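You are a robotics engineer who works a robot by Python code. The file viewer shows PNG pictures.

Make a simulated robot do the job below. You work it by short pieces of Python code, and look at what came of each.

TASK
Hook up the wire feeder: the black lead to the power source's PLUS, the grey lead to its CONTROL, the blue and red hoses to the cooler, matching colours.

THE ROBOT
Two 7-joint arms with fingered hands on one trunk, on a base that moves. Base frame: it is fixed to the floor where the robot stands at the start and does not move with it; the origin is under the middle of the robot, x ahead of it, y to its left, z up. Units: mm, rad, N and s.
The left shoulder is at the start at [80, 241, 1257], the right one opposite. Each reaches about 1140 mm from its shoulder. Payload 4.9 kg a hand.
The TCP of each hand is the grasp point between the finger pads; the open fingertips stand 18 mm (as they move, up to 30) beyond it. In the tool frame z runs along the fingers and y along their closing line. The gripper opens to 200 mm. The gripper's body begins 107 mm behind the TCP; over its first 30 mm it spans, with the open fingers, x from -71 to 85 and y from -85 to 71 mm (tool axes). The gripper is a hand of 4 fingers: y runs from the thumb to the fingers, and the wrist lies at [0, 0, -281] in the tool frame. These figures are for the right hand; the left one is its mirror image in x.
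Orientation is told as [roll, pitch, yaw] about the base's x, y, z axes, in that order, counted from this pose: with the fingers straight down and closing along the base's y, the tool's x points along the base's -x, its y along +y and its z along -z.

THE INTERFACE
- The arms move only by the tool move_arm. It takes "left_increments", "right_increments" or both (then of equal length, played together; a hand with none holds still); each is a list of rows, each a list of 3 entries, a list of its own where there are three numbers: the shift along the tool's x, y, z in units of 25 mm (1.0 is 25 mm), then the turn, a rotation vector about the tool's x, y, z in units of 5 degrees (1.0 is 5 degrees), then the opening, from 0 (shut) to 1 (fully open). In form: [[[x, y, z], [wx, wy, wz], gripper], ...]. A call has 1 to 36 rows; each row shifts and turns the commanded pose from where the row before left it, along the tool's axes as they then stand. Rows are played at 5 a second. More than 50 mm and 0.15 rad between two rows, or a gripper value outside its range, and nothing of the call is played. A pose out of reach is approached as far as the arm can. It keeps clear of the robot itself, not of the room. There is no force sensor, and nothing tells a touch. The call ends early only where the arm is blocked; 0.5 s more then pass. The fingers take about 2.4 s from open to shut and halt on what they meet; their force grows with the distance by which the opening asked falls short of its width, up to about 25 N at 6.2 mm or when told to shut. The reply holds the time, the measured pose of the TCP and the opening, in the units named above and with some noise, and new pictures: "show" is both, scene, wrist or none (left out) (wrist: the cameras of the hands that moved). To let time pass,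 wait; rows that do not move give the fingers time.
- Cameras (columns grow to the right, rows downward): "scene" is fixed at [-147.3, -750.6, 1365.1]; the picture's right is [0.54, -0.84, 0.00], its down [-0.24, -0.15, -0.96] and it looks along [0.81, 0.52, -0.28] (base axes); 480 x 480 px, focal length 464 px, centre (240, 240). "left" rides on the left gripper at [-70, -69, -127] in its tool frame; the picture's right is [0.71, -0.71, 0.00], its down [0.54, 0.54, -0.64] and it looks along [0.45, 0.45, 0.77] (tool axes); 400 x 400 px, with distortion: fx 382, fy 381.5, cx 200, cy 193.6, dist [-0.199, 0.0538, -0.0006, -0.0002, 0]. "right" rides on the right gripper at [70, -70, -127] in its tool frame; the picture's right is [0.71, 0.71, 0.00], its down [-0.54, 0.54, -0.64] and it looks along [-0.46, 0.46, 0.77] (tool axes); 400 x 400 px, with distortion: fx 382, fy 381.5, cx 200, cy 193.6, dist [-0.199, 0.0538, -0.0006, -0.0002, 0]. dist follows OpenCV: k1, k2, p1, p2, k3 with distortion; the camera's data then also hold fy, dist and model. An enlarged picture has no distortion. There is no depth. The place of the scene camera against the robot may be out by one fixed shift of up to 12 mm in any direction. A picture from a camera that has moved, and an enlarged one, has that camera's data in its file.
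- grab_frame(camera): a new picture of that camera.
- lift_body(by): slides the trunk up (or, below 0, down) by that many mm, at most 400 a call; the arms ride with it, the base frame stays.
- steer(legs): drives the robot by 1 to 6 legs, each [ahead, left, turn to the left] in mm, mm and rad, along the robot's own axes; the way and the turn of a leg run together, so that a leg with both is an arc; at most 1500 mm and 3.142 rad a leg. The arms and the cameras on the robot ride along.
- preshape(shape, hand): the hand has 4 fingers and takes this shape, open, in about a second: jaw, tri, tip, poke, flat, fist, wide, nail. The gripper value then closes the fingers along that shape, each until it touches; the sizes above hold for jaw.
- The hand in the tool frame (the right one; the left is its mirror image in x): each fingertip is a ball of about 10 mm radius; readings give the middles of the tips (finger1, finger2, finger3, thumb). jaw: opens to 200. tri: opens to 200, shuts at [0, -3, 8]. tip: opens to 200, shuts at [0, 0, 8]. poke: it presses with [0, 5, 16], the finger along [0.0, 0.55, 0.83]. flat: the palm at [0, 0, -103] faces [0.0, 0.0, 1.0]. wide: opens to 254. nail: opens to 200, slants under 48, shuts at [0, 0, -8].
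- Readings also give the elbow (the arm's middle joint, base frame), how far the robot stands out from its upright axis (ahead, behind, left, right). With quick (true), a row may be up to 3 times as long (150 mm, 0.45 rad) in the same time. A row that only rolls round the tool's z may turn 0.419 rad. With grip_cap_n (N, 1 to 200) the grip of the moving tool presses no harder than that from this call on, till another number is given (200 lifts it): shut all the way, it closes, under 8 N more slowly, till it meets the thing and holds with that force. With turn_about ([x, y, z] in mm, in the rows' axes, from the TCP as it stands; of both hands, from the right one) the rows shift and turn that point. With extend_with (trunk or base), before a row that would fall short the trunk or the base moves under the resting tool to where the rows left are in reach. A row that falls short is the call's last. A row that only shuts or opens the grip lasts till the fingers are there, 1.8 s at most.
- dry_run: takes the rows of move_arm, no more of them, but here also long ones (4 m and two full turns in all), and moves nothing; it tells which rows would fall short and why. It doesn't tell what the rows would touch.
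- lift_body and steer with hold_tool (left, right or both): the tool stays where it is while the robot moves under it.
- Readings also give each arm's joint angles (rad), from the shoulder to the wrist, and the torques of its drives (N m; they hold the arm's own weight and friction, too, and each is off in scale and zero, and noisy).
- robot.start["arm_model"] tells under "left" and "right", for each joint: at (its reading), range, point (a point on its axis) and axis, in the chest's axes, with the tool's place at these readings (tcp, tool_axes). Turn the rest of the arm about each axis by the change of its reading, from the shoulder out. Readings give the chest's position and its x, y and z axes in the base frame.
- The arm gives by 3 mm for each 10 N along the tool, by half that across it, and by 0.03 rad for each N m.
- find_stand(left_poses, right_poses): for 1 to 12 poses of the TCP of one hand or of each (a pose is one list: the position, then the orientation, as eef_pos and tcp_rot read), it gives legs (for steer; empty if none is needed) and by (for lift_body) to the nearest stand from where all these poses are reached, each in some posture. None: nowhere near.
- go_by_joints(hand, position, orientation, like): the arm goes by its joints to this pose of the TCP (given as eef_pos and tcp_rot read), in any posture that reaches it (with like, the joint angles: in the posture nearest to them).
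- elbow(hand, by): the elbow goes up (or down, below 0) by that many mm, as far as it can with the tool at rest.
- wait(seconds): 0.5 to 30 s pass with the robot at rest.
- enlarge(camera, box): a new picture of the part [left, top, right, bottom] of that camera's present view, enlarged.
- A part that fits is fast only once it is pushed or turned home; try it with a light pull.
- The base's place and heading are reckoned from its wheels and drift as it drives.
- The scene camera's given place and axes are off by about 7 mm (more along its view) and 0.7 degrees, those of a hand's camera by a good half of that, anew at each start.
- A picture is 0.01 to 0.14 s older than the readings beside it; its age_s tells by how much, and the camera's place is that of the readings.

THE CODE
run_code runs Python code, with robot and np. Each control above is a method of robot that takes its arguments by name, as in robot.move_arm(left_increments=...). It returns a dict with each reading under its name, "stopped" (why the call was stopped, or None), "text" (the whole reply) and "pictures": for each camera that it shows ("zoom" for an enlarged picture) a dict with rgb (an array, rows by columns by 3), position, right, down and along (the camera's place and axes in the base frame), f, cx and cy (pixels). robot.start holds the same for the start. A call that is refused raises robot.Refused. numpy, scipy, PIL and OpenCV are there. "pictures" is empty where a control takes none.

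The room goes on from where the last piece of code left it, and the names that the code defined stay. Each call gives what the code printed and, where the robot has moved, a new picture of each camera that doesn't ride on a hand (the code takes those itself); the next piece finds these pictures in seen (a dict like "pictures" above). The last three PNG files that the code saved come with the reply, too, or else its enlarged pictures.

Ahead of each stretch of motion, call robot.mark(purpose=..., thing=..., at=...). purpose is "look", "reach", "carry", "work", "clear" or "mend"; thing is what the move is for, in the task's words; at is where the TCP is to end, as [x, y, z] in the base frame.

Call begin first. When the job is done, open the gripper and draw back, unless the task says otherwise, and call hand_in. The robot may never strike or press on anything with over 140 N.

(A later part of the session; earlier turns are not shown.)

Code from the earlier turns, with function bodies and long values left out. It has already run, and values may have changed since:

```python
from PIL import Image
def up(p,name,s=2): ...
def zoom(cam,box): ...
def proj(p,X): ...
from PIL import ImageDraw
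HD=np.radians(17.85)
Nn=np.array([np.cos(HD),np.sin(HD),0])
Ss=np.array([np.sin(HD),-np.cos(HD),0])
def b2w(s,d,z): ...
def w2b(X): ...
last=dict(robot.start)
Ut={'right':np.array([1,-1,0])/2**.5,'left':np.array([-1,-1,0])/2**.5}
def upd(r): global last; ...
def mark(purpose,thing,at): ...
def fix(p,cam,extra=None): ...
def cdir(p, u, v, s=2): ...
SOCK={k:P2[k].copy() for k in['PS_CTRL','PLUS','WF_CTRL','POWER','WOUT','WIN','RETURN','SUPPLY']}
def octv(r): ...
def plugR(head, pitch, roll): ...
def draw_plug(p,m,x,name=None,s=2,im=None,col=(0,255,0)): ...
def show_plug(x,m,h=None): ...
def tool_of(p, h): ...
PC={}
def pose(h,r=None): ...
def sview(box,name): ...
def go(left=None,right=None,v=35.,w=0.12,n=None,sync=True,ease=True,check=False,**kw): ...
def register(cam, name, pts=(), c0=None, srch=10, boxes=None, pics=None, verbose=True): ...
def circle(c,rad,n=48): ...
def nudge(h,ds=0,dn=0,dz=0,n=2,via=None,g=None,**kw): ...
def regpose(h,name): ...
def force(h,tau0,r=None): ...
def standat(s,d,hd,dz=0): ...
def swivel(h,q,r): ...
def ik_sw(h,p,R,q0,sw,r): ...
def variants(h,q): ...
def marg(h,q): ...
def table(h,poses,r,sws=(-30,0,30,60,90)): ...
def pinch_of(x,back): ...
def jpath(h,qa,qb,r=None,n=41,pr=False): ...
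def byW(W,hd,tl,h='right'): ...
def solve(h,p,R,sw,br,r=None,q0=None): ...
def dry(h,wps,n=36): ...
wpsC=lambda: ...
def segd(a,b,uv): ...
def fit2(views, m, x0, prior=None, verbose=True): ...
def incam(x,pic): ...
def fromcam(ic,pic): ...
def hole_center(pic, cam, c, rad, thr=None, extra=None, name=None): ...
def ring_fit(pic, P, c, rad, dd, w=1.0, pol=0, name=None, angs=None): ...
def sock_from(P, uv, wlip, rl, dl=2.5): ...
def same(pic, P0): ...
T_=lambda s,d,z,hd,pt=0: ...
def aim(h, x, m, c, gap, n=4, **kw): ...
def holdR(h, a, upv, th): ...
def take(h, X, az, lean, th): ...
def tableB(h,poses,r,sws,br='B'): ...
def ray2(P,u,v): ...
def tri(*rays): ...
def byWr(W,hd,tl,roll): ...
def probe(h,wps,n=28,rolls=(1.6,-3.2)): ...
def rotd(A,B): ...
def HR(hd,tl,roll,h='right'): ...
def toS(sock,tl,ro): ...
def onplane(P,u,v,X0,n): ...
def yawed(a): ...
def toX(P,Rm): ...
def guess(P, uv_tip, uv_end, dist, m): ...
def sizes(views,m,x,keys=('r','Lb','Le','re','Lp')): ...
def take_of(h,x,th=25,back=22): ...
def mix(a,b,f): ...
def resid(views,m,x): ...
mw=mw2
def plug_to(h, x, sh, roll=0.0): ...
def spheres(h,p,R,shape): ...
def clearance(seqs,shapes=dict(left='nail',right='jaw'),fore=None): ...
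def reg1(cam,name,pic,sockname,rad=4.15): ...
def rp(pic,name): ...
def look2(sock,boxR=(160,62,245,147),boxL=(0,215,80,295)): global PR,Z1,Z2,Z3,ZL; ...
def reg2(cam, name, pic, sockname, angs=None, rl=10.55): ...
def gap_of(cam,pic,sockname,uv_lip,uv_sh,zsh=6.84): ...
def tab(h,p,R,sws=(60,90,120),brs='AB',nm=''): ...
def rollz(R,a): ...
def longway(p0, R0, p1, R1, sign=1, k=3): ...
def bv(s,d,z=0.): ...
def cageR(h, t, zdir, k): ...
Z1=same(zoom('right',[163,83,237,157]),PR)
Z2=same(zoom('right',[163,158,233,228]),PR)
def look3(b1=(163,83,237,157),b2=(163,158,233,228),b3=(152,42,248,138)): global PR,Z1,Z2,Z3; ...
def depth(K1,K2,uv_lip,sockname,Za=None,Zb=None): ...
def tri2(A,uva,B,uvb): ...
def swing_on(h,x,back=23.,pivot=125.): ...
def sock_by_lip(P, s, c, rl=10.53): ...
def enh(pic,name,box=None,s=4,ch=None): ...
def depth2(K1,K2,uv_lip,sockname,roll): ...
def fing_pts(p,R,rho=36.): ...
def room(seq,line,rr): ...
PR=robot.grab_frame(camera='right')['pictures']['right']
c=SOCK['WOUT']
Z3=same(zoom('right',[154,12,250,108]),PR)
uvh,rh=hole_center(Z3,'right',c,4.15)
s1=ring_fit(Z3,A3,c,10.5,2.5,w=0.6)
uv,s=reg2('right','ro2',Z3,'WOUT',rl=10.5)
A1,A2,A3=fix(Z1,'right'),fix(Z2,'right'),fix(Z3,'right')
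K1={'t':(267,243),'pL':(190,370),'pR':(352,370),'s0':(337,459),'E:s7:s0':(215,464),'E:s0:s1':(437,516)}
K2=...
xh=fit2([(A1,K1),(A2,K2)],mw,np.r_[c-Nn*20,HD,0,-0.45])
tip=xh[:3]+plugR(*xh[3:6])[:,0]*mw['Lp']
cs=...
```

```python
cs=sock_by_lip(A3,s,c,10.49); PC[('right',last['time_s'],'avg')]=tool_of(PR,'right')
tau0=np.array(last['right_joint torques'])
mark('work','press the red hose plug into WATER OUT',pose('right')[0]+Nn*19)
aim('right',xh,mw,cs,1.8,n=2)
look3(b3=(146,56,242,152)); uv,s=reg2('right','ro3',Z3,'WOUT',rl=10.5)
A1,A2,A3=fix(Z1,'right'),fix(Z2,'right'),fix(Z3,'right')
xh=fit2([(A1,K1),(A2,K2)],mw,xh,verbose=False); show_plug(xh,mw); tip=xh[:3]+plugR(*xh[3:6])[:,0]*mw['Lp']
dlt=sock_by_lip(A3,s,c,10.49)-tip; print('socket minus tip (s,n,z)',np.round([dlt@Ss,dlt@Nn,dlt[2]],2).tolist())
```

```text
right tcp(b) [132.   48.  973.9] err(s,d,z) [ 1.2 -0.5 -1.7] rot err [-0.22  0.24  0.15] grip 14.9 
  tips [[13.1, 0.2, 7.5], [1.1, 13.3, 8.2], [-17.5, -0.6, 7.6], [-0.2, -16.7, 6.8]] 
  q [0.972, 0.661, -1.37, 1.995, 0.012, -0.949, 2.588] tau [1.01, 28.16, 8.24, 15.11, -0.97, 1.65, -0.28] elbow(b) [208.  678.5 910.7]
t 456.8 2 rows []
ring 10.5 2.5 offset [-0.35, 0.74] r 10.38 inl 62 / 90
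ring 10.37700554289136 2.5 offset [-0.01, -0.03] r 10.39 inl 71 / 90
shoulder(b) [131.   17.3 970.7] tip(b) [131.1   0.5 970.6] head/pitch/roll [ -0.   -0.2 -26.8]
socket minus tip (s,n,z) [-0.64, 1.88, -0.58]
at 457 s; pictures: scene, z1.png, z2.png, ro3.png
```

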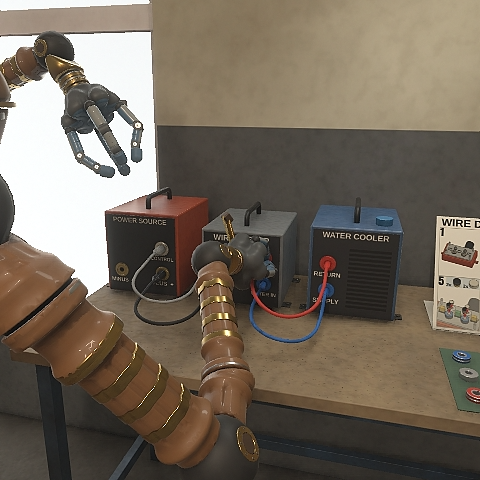

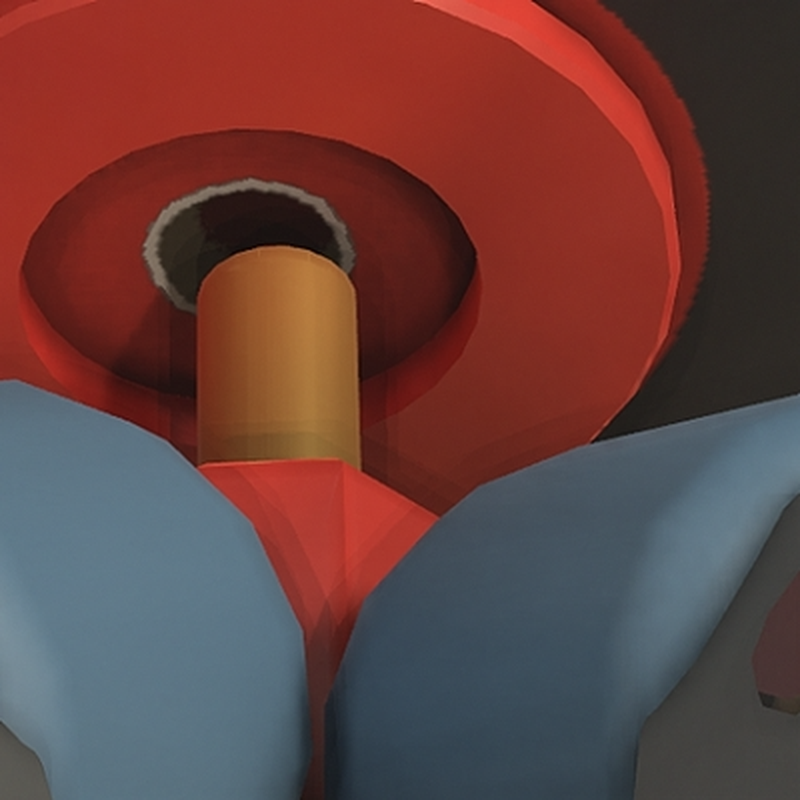

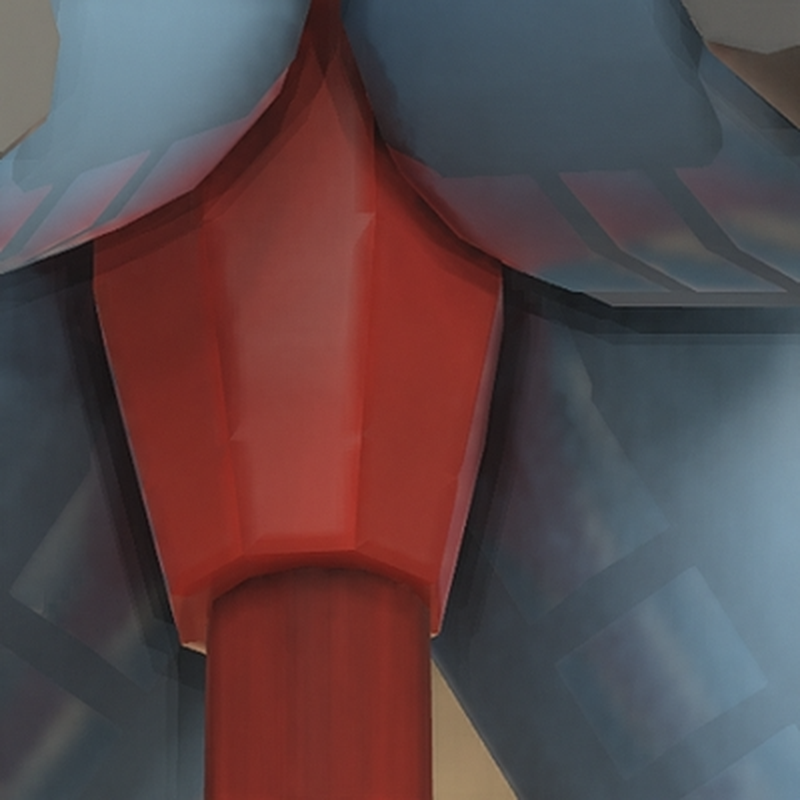

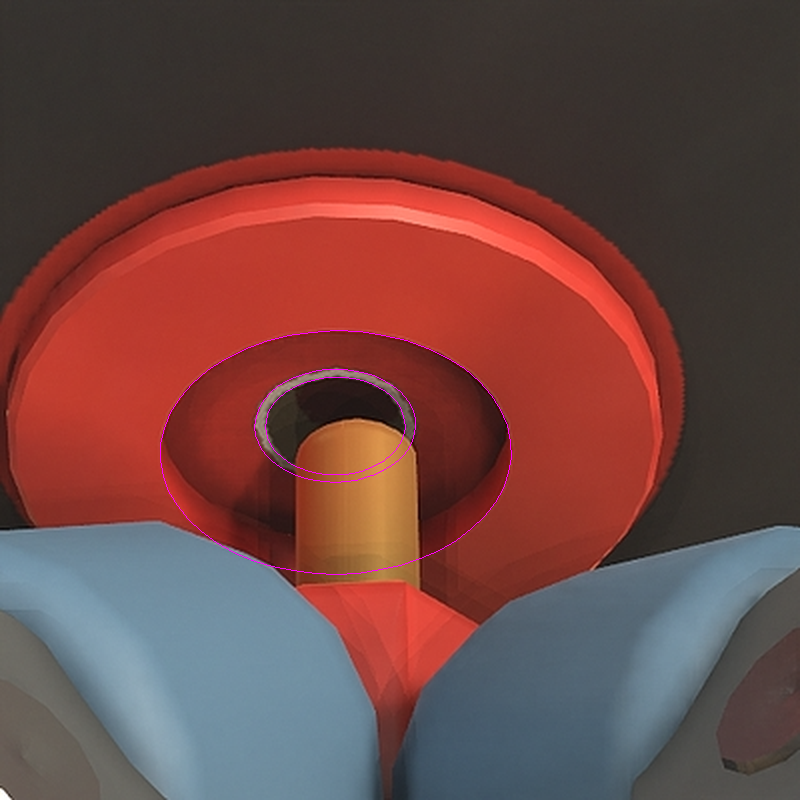

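```python
nudge('right',-1.2,11,-0.6,n=4,via=(-1.2,0.6,-0.6)); force('right',tau0)
look3(b3=(146,70,242,166))
```

```text
right tcp(b) [130.5  38.4 972.9] err(s,d,z) [ 1.   0.9 -2. ] rot err [-0.15  0.26  0.07] grip 16.1 
  tips [[13.7, -0.2, 7.5], [1.1, 13.3, 8.2], [-16.9, -0.1, 7.6], [-0.3, -17.3, 6.2]] 
  q [0.941, 0.665, -1.349, 1.967, 0.005, -0.942, 2.595] tau [0.38, 27.74, 7.25, 14.53, -0.81, 1.94, -0.25] elbow(b) [207.4 671.2 913.4]
t 458.1 4 rows []
hand pushes with (s,n,z) N [-0.5  4.5 -1.1] resid [ 0.2 -0.5  0.  -0.  -0.1  0.1  0. ]
at 458 s; pictures: scene, z1.png, z2.png
```

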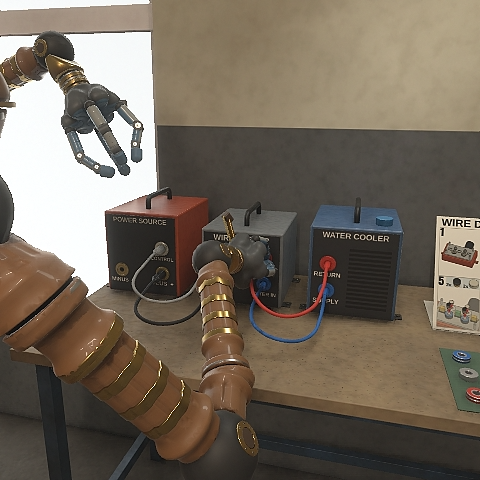

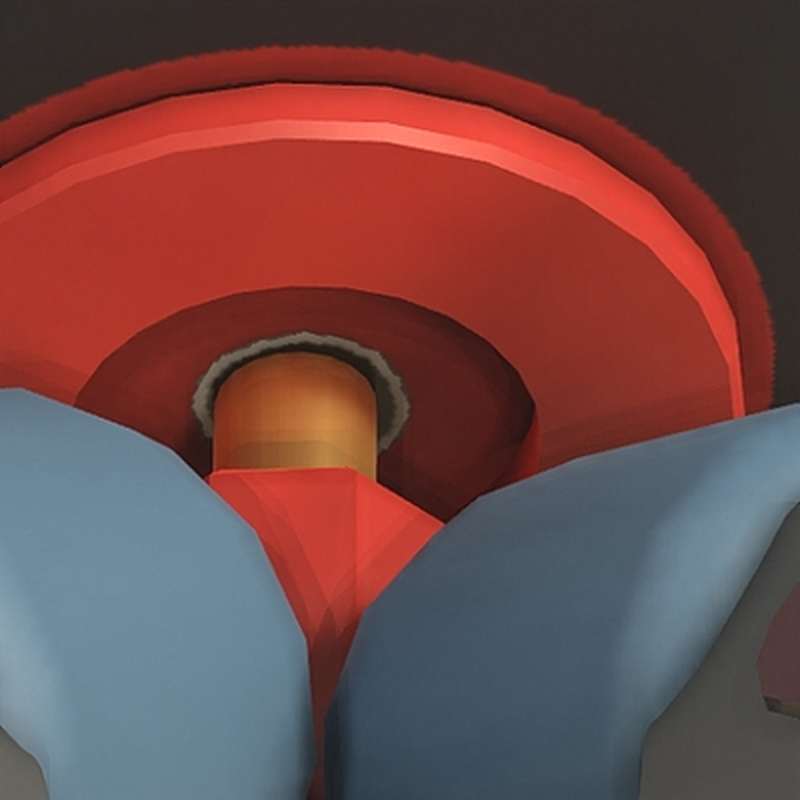

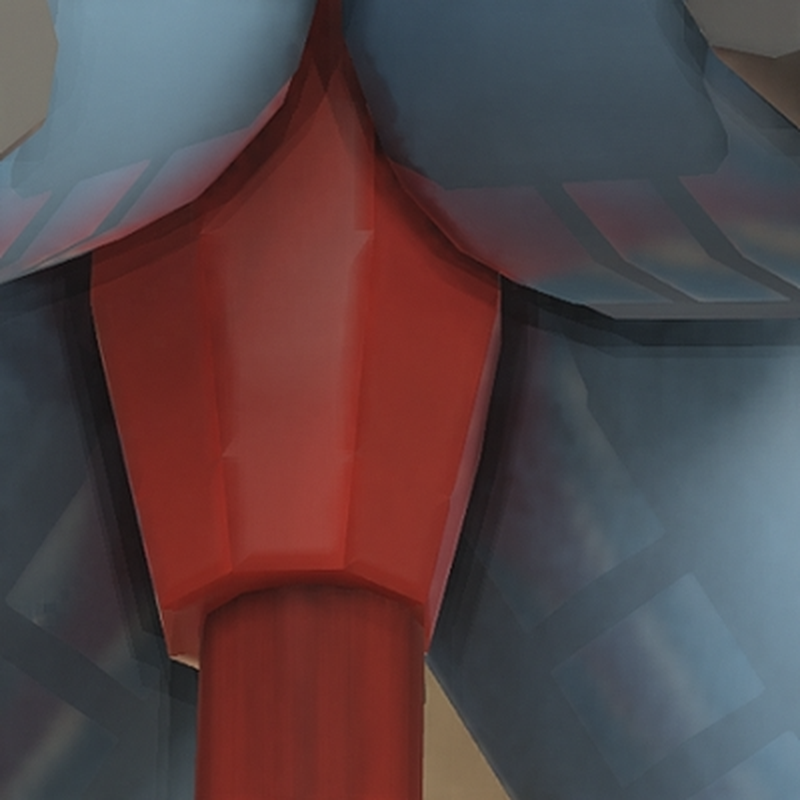

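```python
nudge('right',0.8,16.5,0.7,n=4,via=(0.8,3,0.7),grip_cap_n=20); force('right',tau0)
look3(b3=(146,70,242,166))
```

```text
right tcp(b) [131.6  28.9 974.3] err(s,d,z) [ 1.3  7.9 -1.3] rot err [-0.07  0.36  0.16] grip 16.8 
  tips [[12.0, 1.1, 5.8], [-1.0, 13.2, 7.2], [-16.8, 1.8, 7.2], [-0.4, -14.9, 5.7]] 
  q [0.895, 0.667, -1.307, 1.932, 0.014, -0.937, 2.583] tau [-2.14, 32.01, 8.46, 13.17, -1.12, 4.27, -0.29] elbow(b) [201.3 662.9 913.6]
t 459.3 4 rows []
hand pushes with (s,n,z) N [ 0.3 25.4  0.7] resid [ 0.8  0.7 -0.4 -0.   0.2  0.1 -0. ]
at 459 s; pictures: scene, z1.png, z2.png
```

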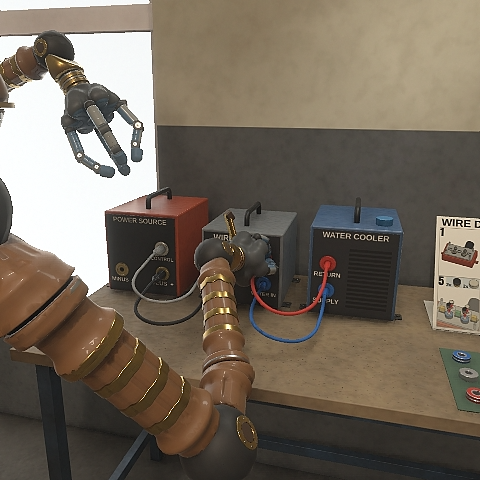

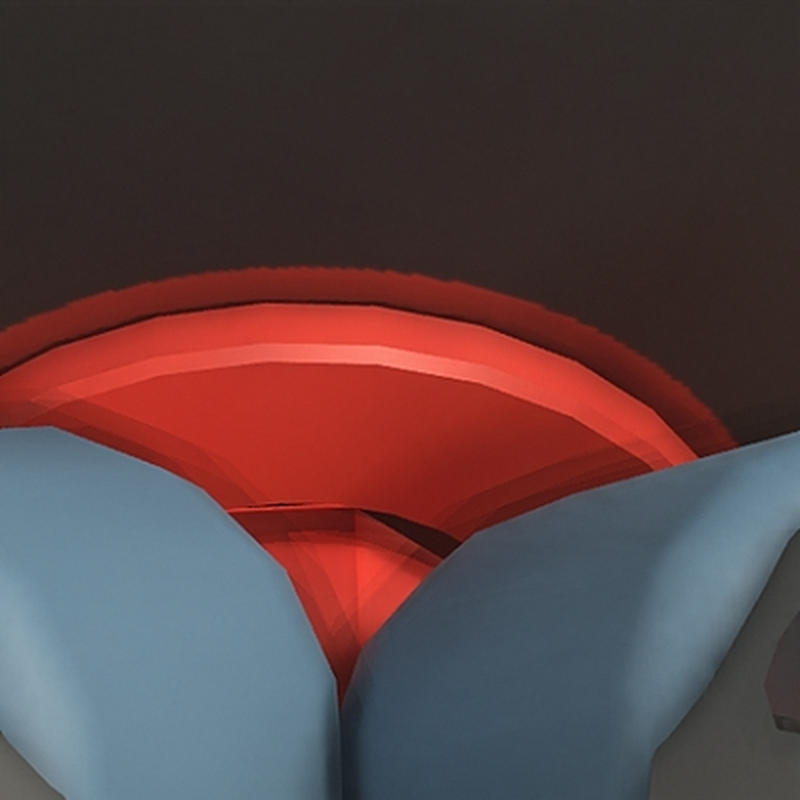

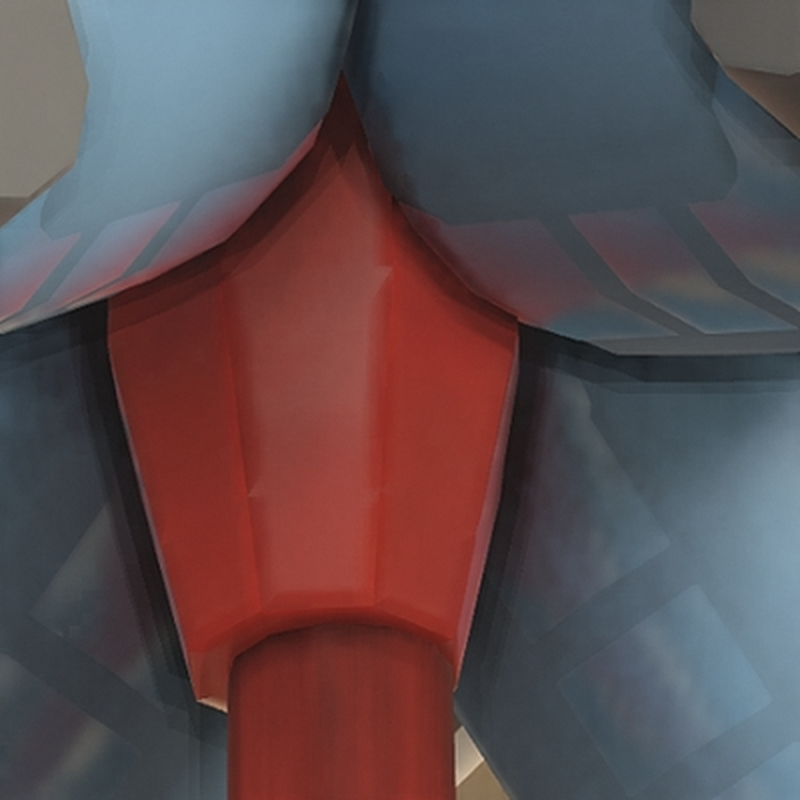

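```python
x=depth2({'s0':(356,509),'E:s0:s1':(440,557),'E:s7:s0':(250,511)},dict(b0=(391,267),b6=(108,345),b1=(516,322),e7=(262,611),e0=(375,606),e6=(193,652),e1=(455,637),e5=(199,698)),(305,503),'WOUT',-0.45)
mark('work','light pull on the red hose plug in WATER OUT',pose('right')[0])
nudge('right',0,-11.5,0,n=3); force('right',tau0)
look3(b3=(146,70,242,166))
```

```text
rms 2.83 sd [0.3 0.1 0.3] [0.2 0.3 0.4] res [-4, -3, 1, 0, 1, 6, 3, 5, 1, 8, 0, -1, -1, -2, -4, -2, 1, 0, 0, 1, -1, 0]
shoulder before the hole plane 0.28 head/pitch [-0.4  0. ]
right tcp(b) [129.8  30.1 973.8] err(s,d,z) [-0.5 -2.4 -1.8] rot err [-0.13  0.07  0.33] grip 16.9 
  tips [[11.6, -0.2, 7.2], [-1.0, 13.2, 7.2], [-15.7, 1.1, 7.0], [0.3, -16.0, 5.5]] 
  q [0.913, 0.653, -1.311, 1.946, 0.009, -0.932, 2.571] tau [1.01, 25.65, 5.6, 15.61, 0.08, 0.61, -0.27] elbow(b) [198.9 665.6 909.3]
t 460.2 3 rows []
hand pushes with (s,n,z) N [-2.4 -8.  -2.8] resid [ 0.  -0.2  0.3 -0.   0.2  0.   0. ]
at 460 s; pictures: scene, z1.png, z2.png
```

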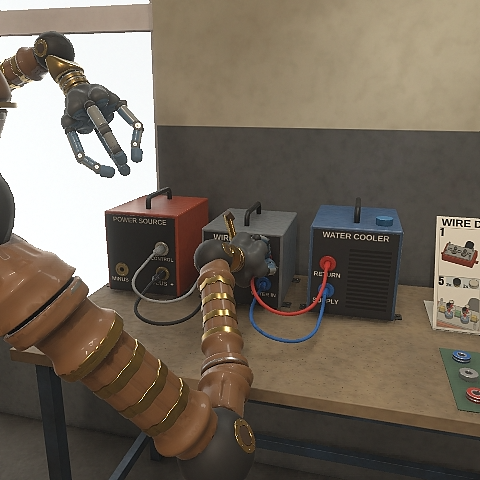

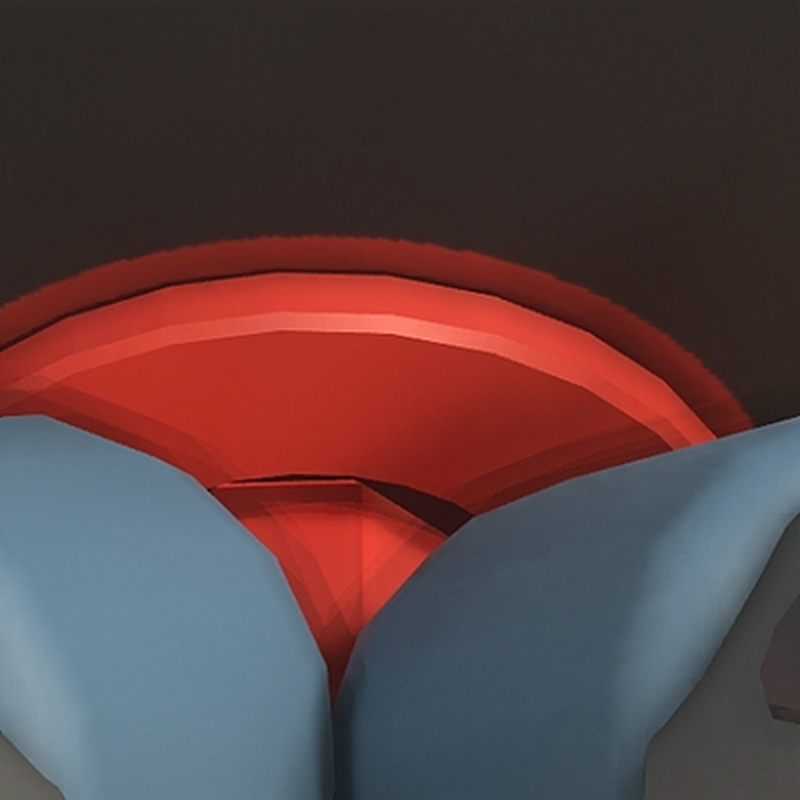

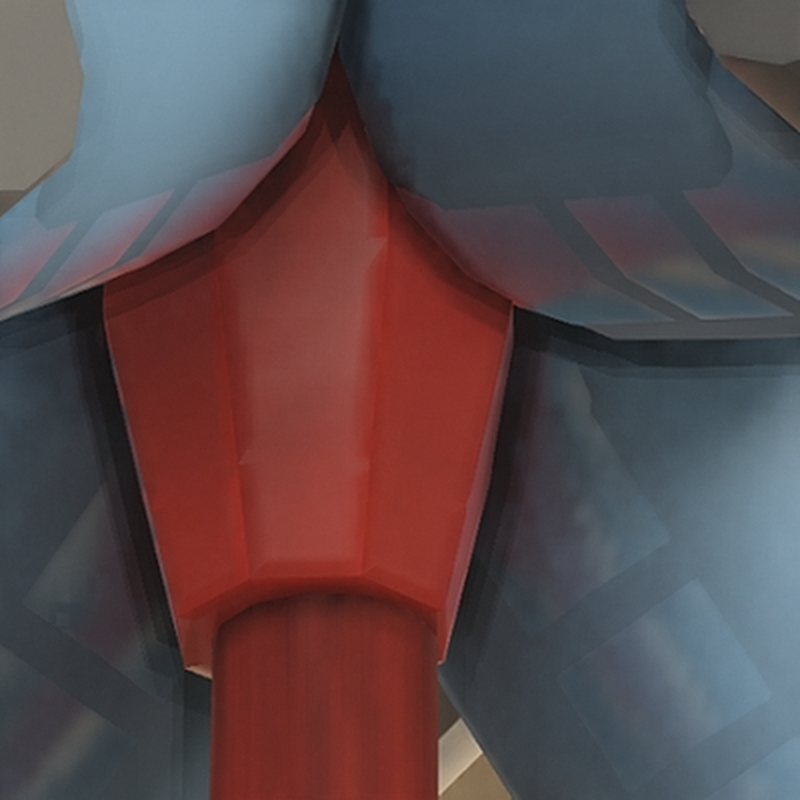

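```python
p0,R0=pose('right'); XRr=b2w(190,215,1110)
mark('clear','red hose plug in WATER OUT',XRr)
nudge('right',0,3,0.5,n=4,g=0.27)
PR=robot.grab_frame(camera='right')['pictures']['right']; up(PR,'pr.png')
p0,R0=pose('right'); upv=R0@Ut['right']; upv-=(upv@Nn)*Nn; upv/=np.linalg.norm(upv)
WR=[(p0+upv*58-Nn*14,R0,None),(b2w(135,120,1085),R0,None),(XRr,R0,None)]
sq=go(right=WR,n=12,check=True); pl,Rl=pose('left'); print(min(clearance(dict(left=[(pl,Rl)]*12,right=sq['right']),dict(left='jaw',right='jaw'))))
```

```text
right tcp(b) [132.   29.9 974.6] err(s,d,z) [ 1.7  0.5 -1.5] rot err [-0.11  0.27  0.16] grip 54.4 
  tips [[37.4, -0.2, 8.2], [0.8, 37.0, 8.2], [-36.4, -0.4, 7.5], [0.5, -35.9, 9.1]] 
  q [0.906, 0.656, -1.307, 1.946, 0.014, -0.941, 2.571] tau [1.44, 28.36, 7.55, 15.67, -1.04, 1.62, -0.29] elbow(b) [201.  665.1 907.7]
t 462.2 4 rows []
12 rows
every row is in reach
right fingertips at the last pose, as now bent (base frame): [[728.0, -299.0, 1140.0], [717.0, -323.0, 1095.0], [705.0, -277.0, 1074.0], [716.0, -254.0, 1118.0]]
131
at 462 s; pictures: scene, pr.png
```

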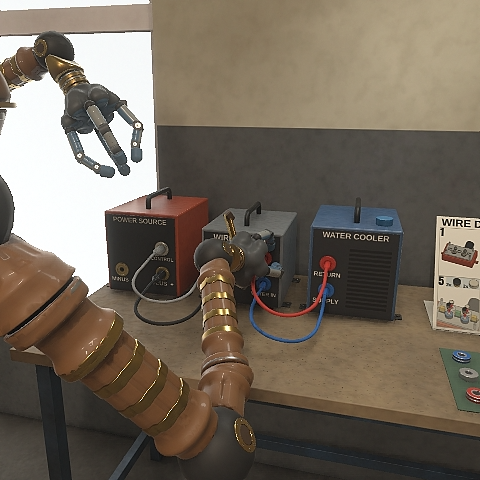

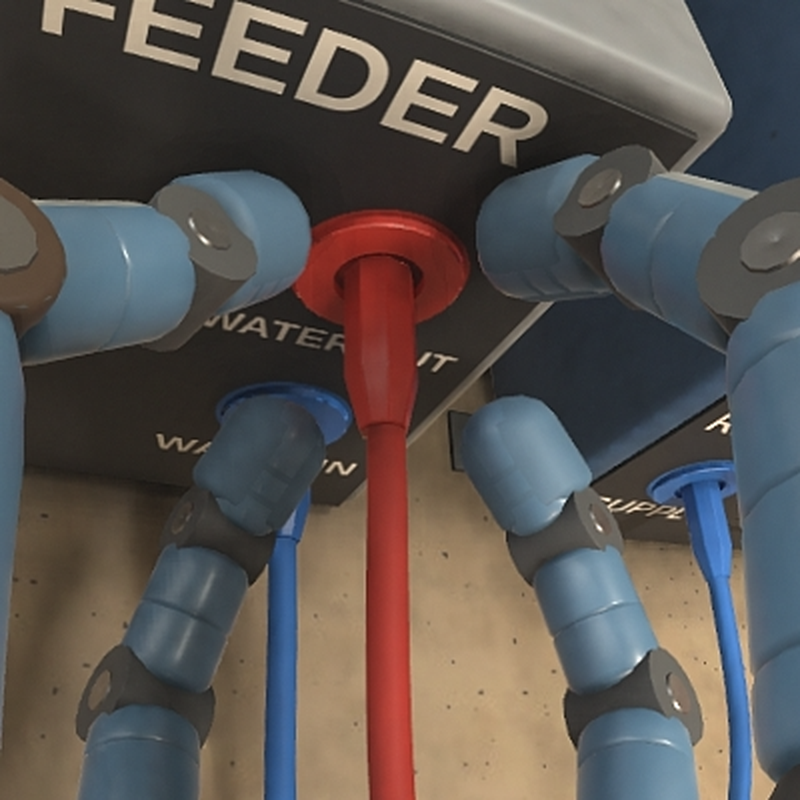

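```python
go(right=WR,n=13)
r=robot.wait(seconds=1.0); upd(r)
PR=robot.grab_frame(camera='right')['pictures']['right']; up(PR,'pr.png')
ZS1=sview([100,205,240,345],'zs1.png'); ZS2=sview([225,215,365,355],'zs2.png')
```

```text
right tcp(b) [ 189.8  215.1 1108.7] err(s,d,z) [-0.2  0.1 -1.3] rot err [0.02 0.03 0.03] grip 54.4 
  tips [[37.4, -0.2, 8.2], [0.8, 37.0, 8.2], [-36.4, -0.4, 7.5], [0.5, -35.9, 9.1]] 
  q [1.307, 0.696, -1.295, 2.445, 0.372, -1.236, 2.403] tau [1.88, 24.79, 7.18, 10.06, -0.81, 1.84, -0.28] elbow(b) [248.  772.7 923.2]
t 465.3 13 rows []
at 466 s; pictures: scene, pr.png, zs1.png, zs2.png
```

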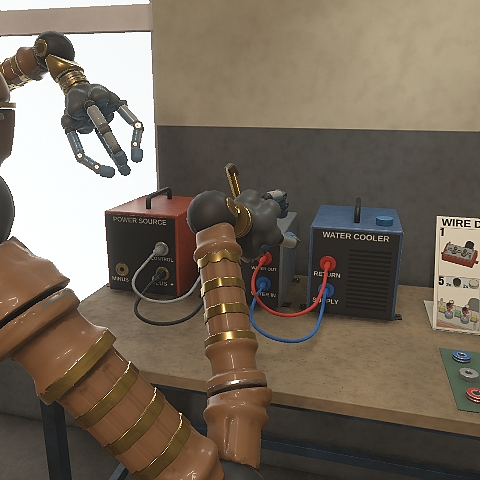

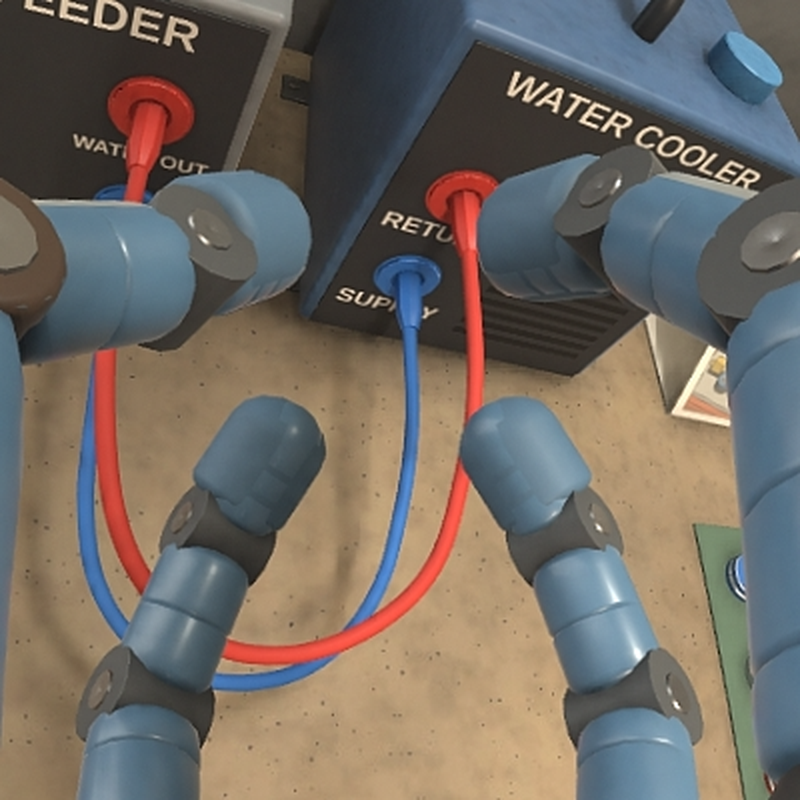

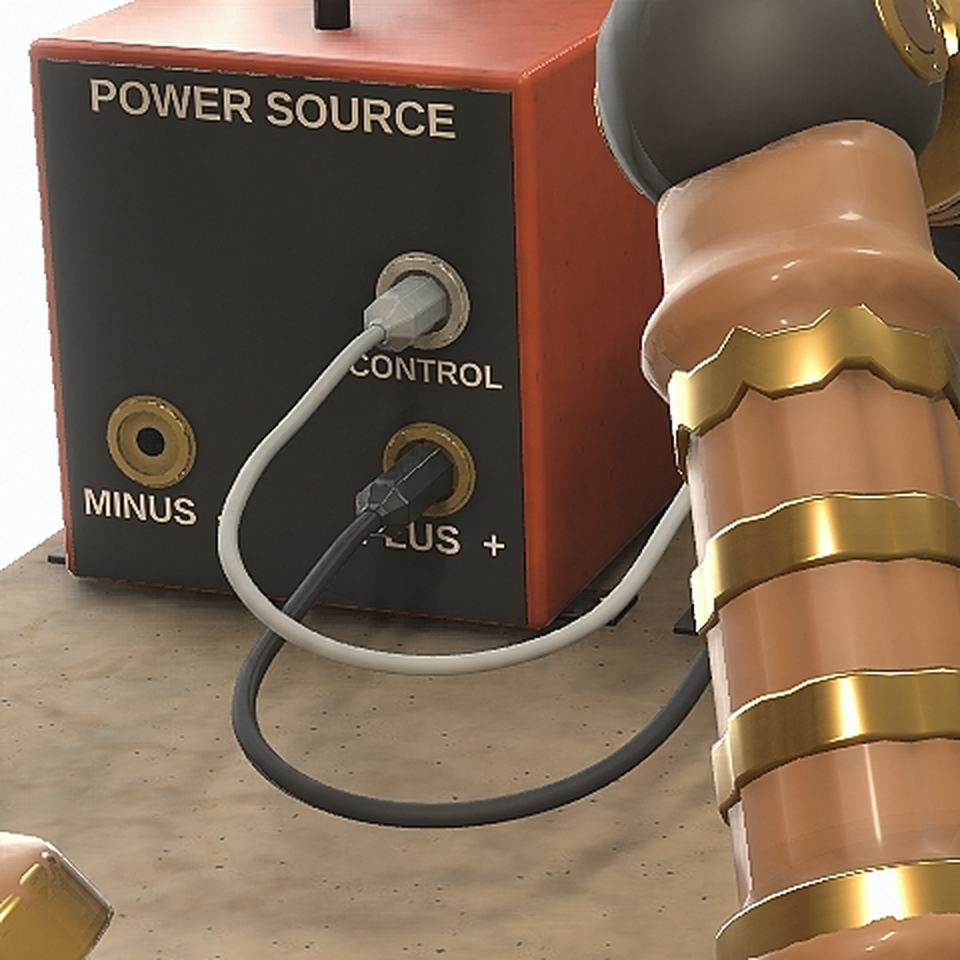

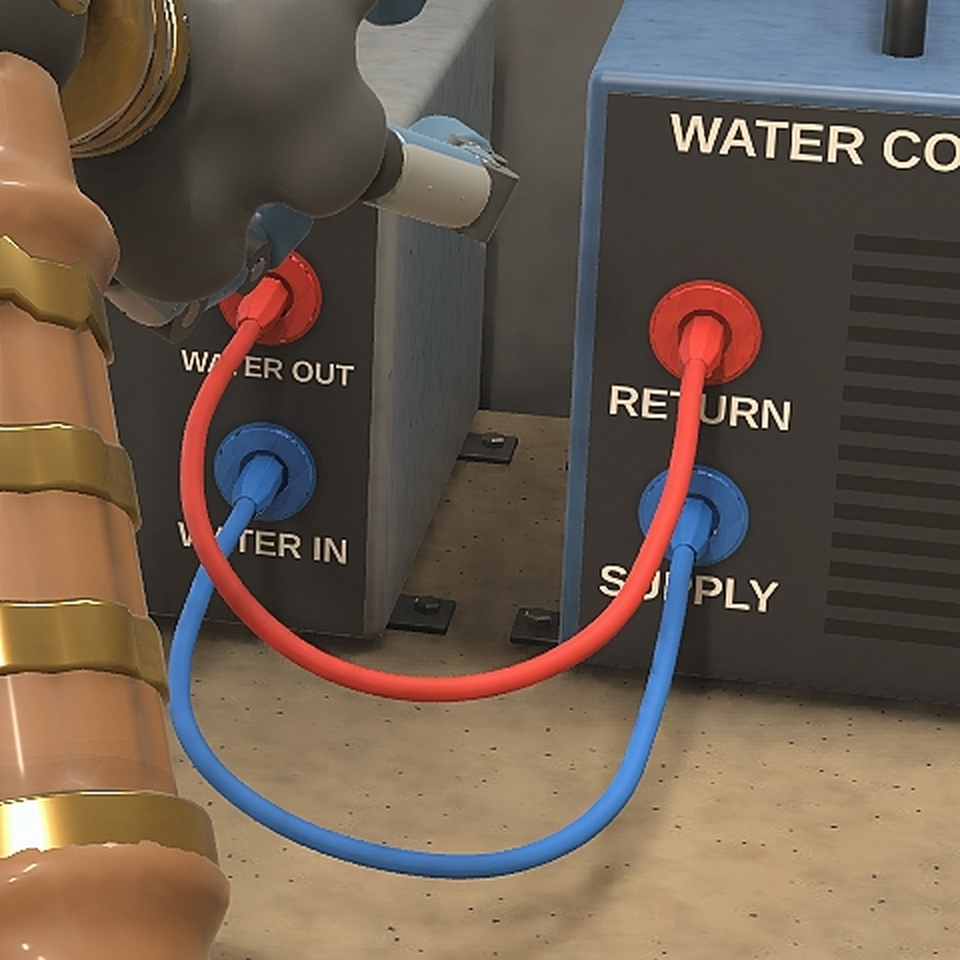

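```python
outs=[]
for nm,box in (('RETURN',[198,72,268,142]),('SUPPLY',[170,112,240,182]),('WOUT',[38,28,108,98])):
    Zq=zoom('right',box); P=fix(Zq,'right'); cc=SOCK[nm]
    s_=ring_fit(Zq,P,cc,10.5,2.5,w=2.2,angs=np.radians(np.linspace(-10,190,60)))
    cc2=cc+s_[0]*Ss+[0,0,s_[1]]
    im=Image.fromarray(np.asarray(Zq['rgb']).astype('uint8')).resize((800,800),Image.LANCZOS)
    d=ImageDraw.Draw(im)
    for rad,dd,col in ((10.5,2.5,(255,255,0)),(7.2,0.5,(0,255,0)),(4.6,0.5+39.2,(0,255,0))): d.line([tuple(proj(P,X)*2) for X in circle(cc2-Nn*dd,rad)],fill=col)
    im.save(f'f_{nm}.png')
```

```text
ring 10.5 2.5 offset [1.27, 0.55] r 10.4 inl 53 / 60
ring 10.5 2.5 offset [1.57, 0.77] r 10.4 inl 54 / 60
ring 10.5 2.5 offset [1.37, 0.78] r 10.41 inl 59 / 60
at 466 s; pictures: f_RETURN.png, f_SUPPLY.png, f_WOUT.png
```

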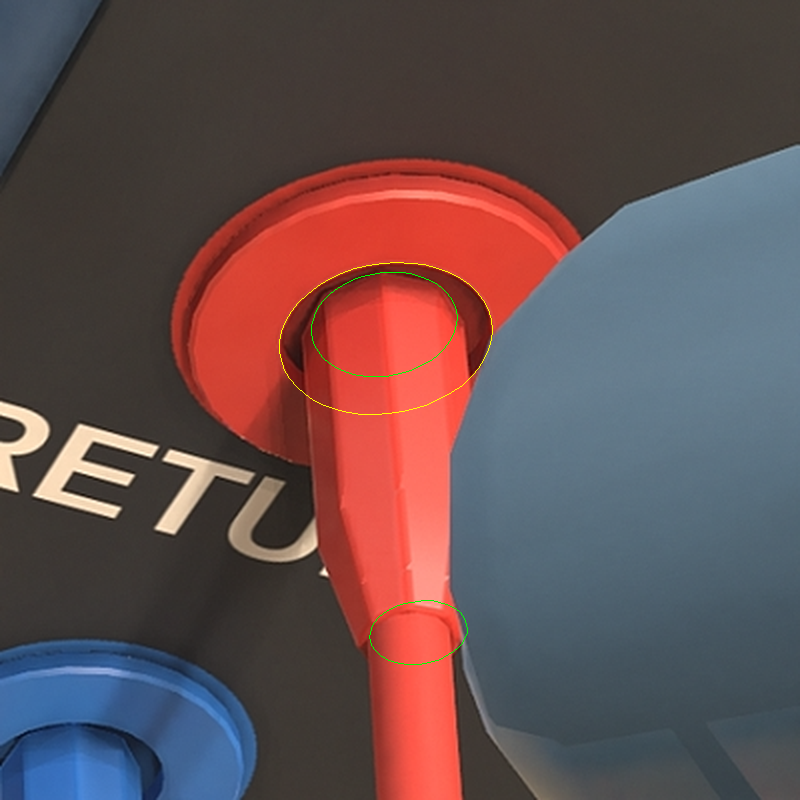

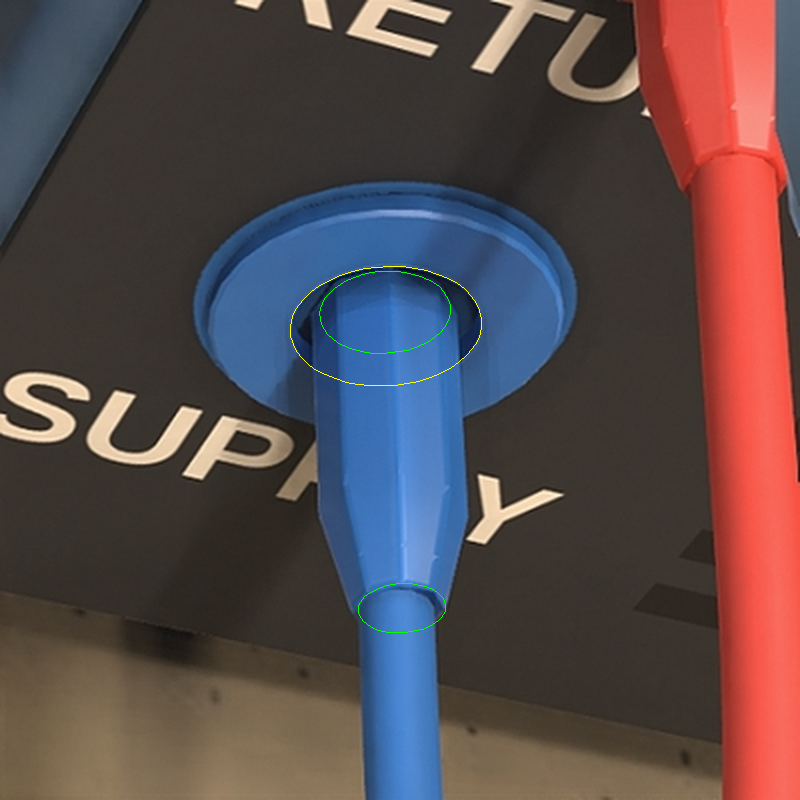

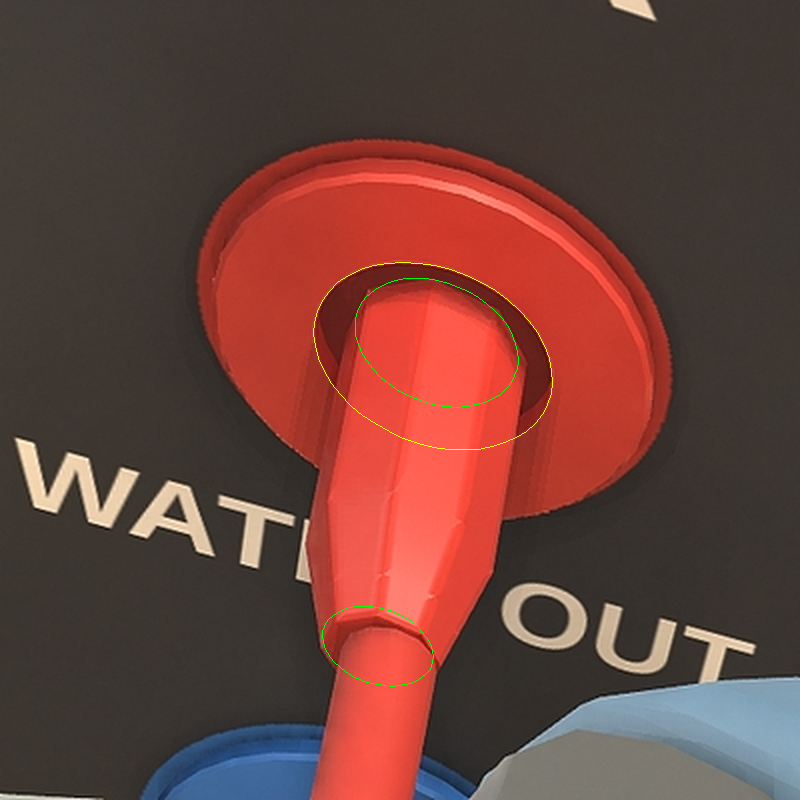

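Request:
hand_in()

```text
Handed in.
```

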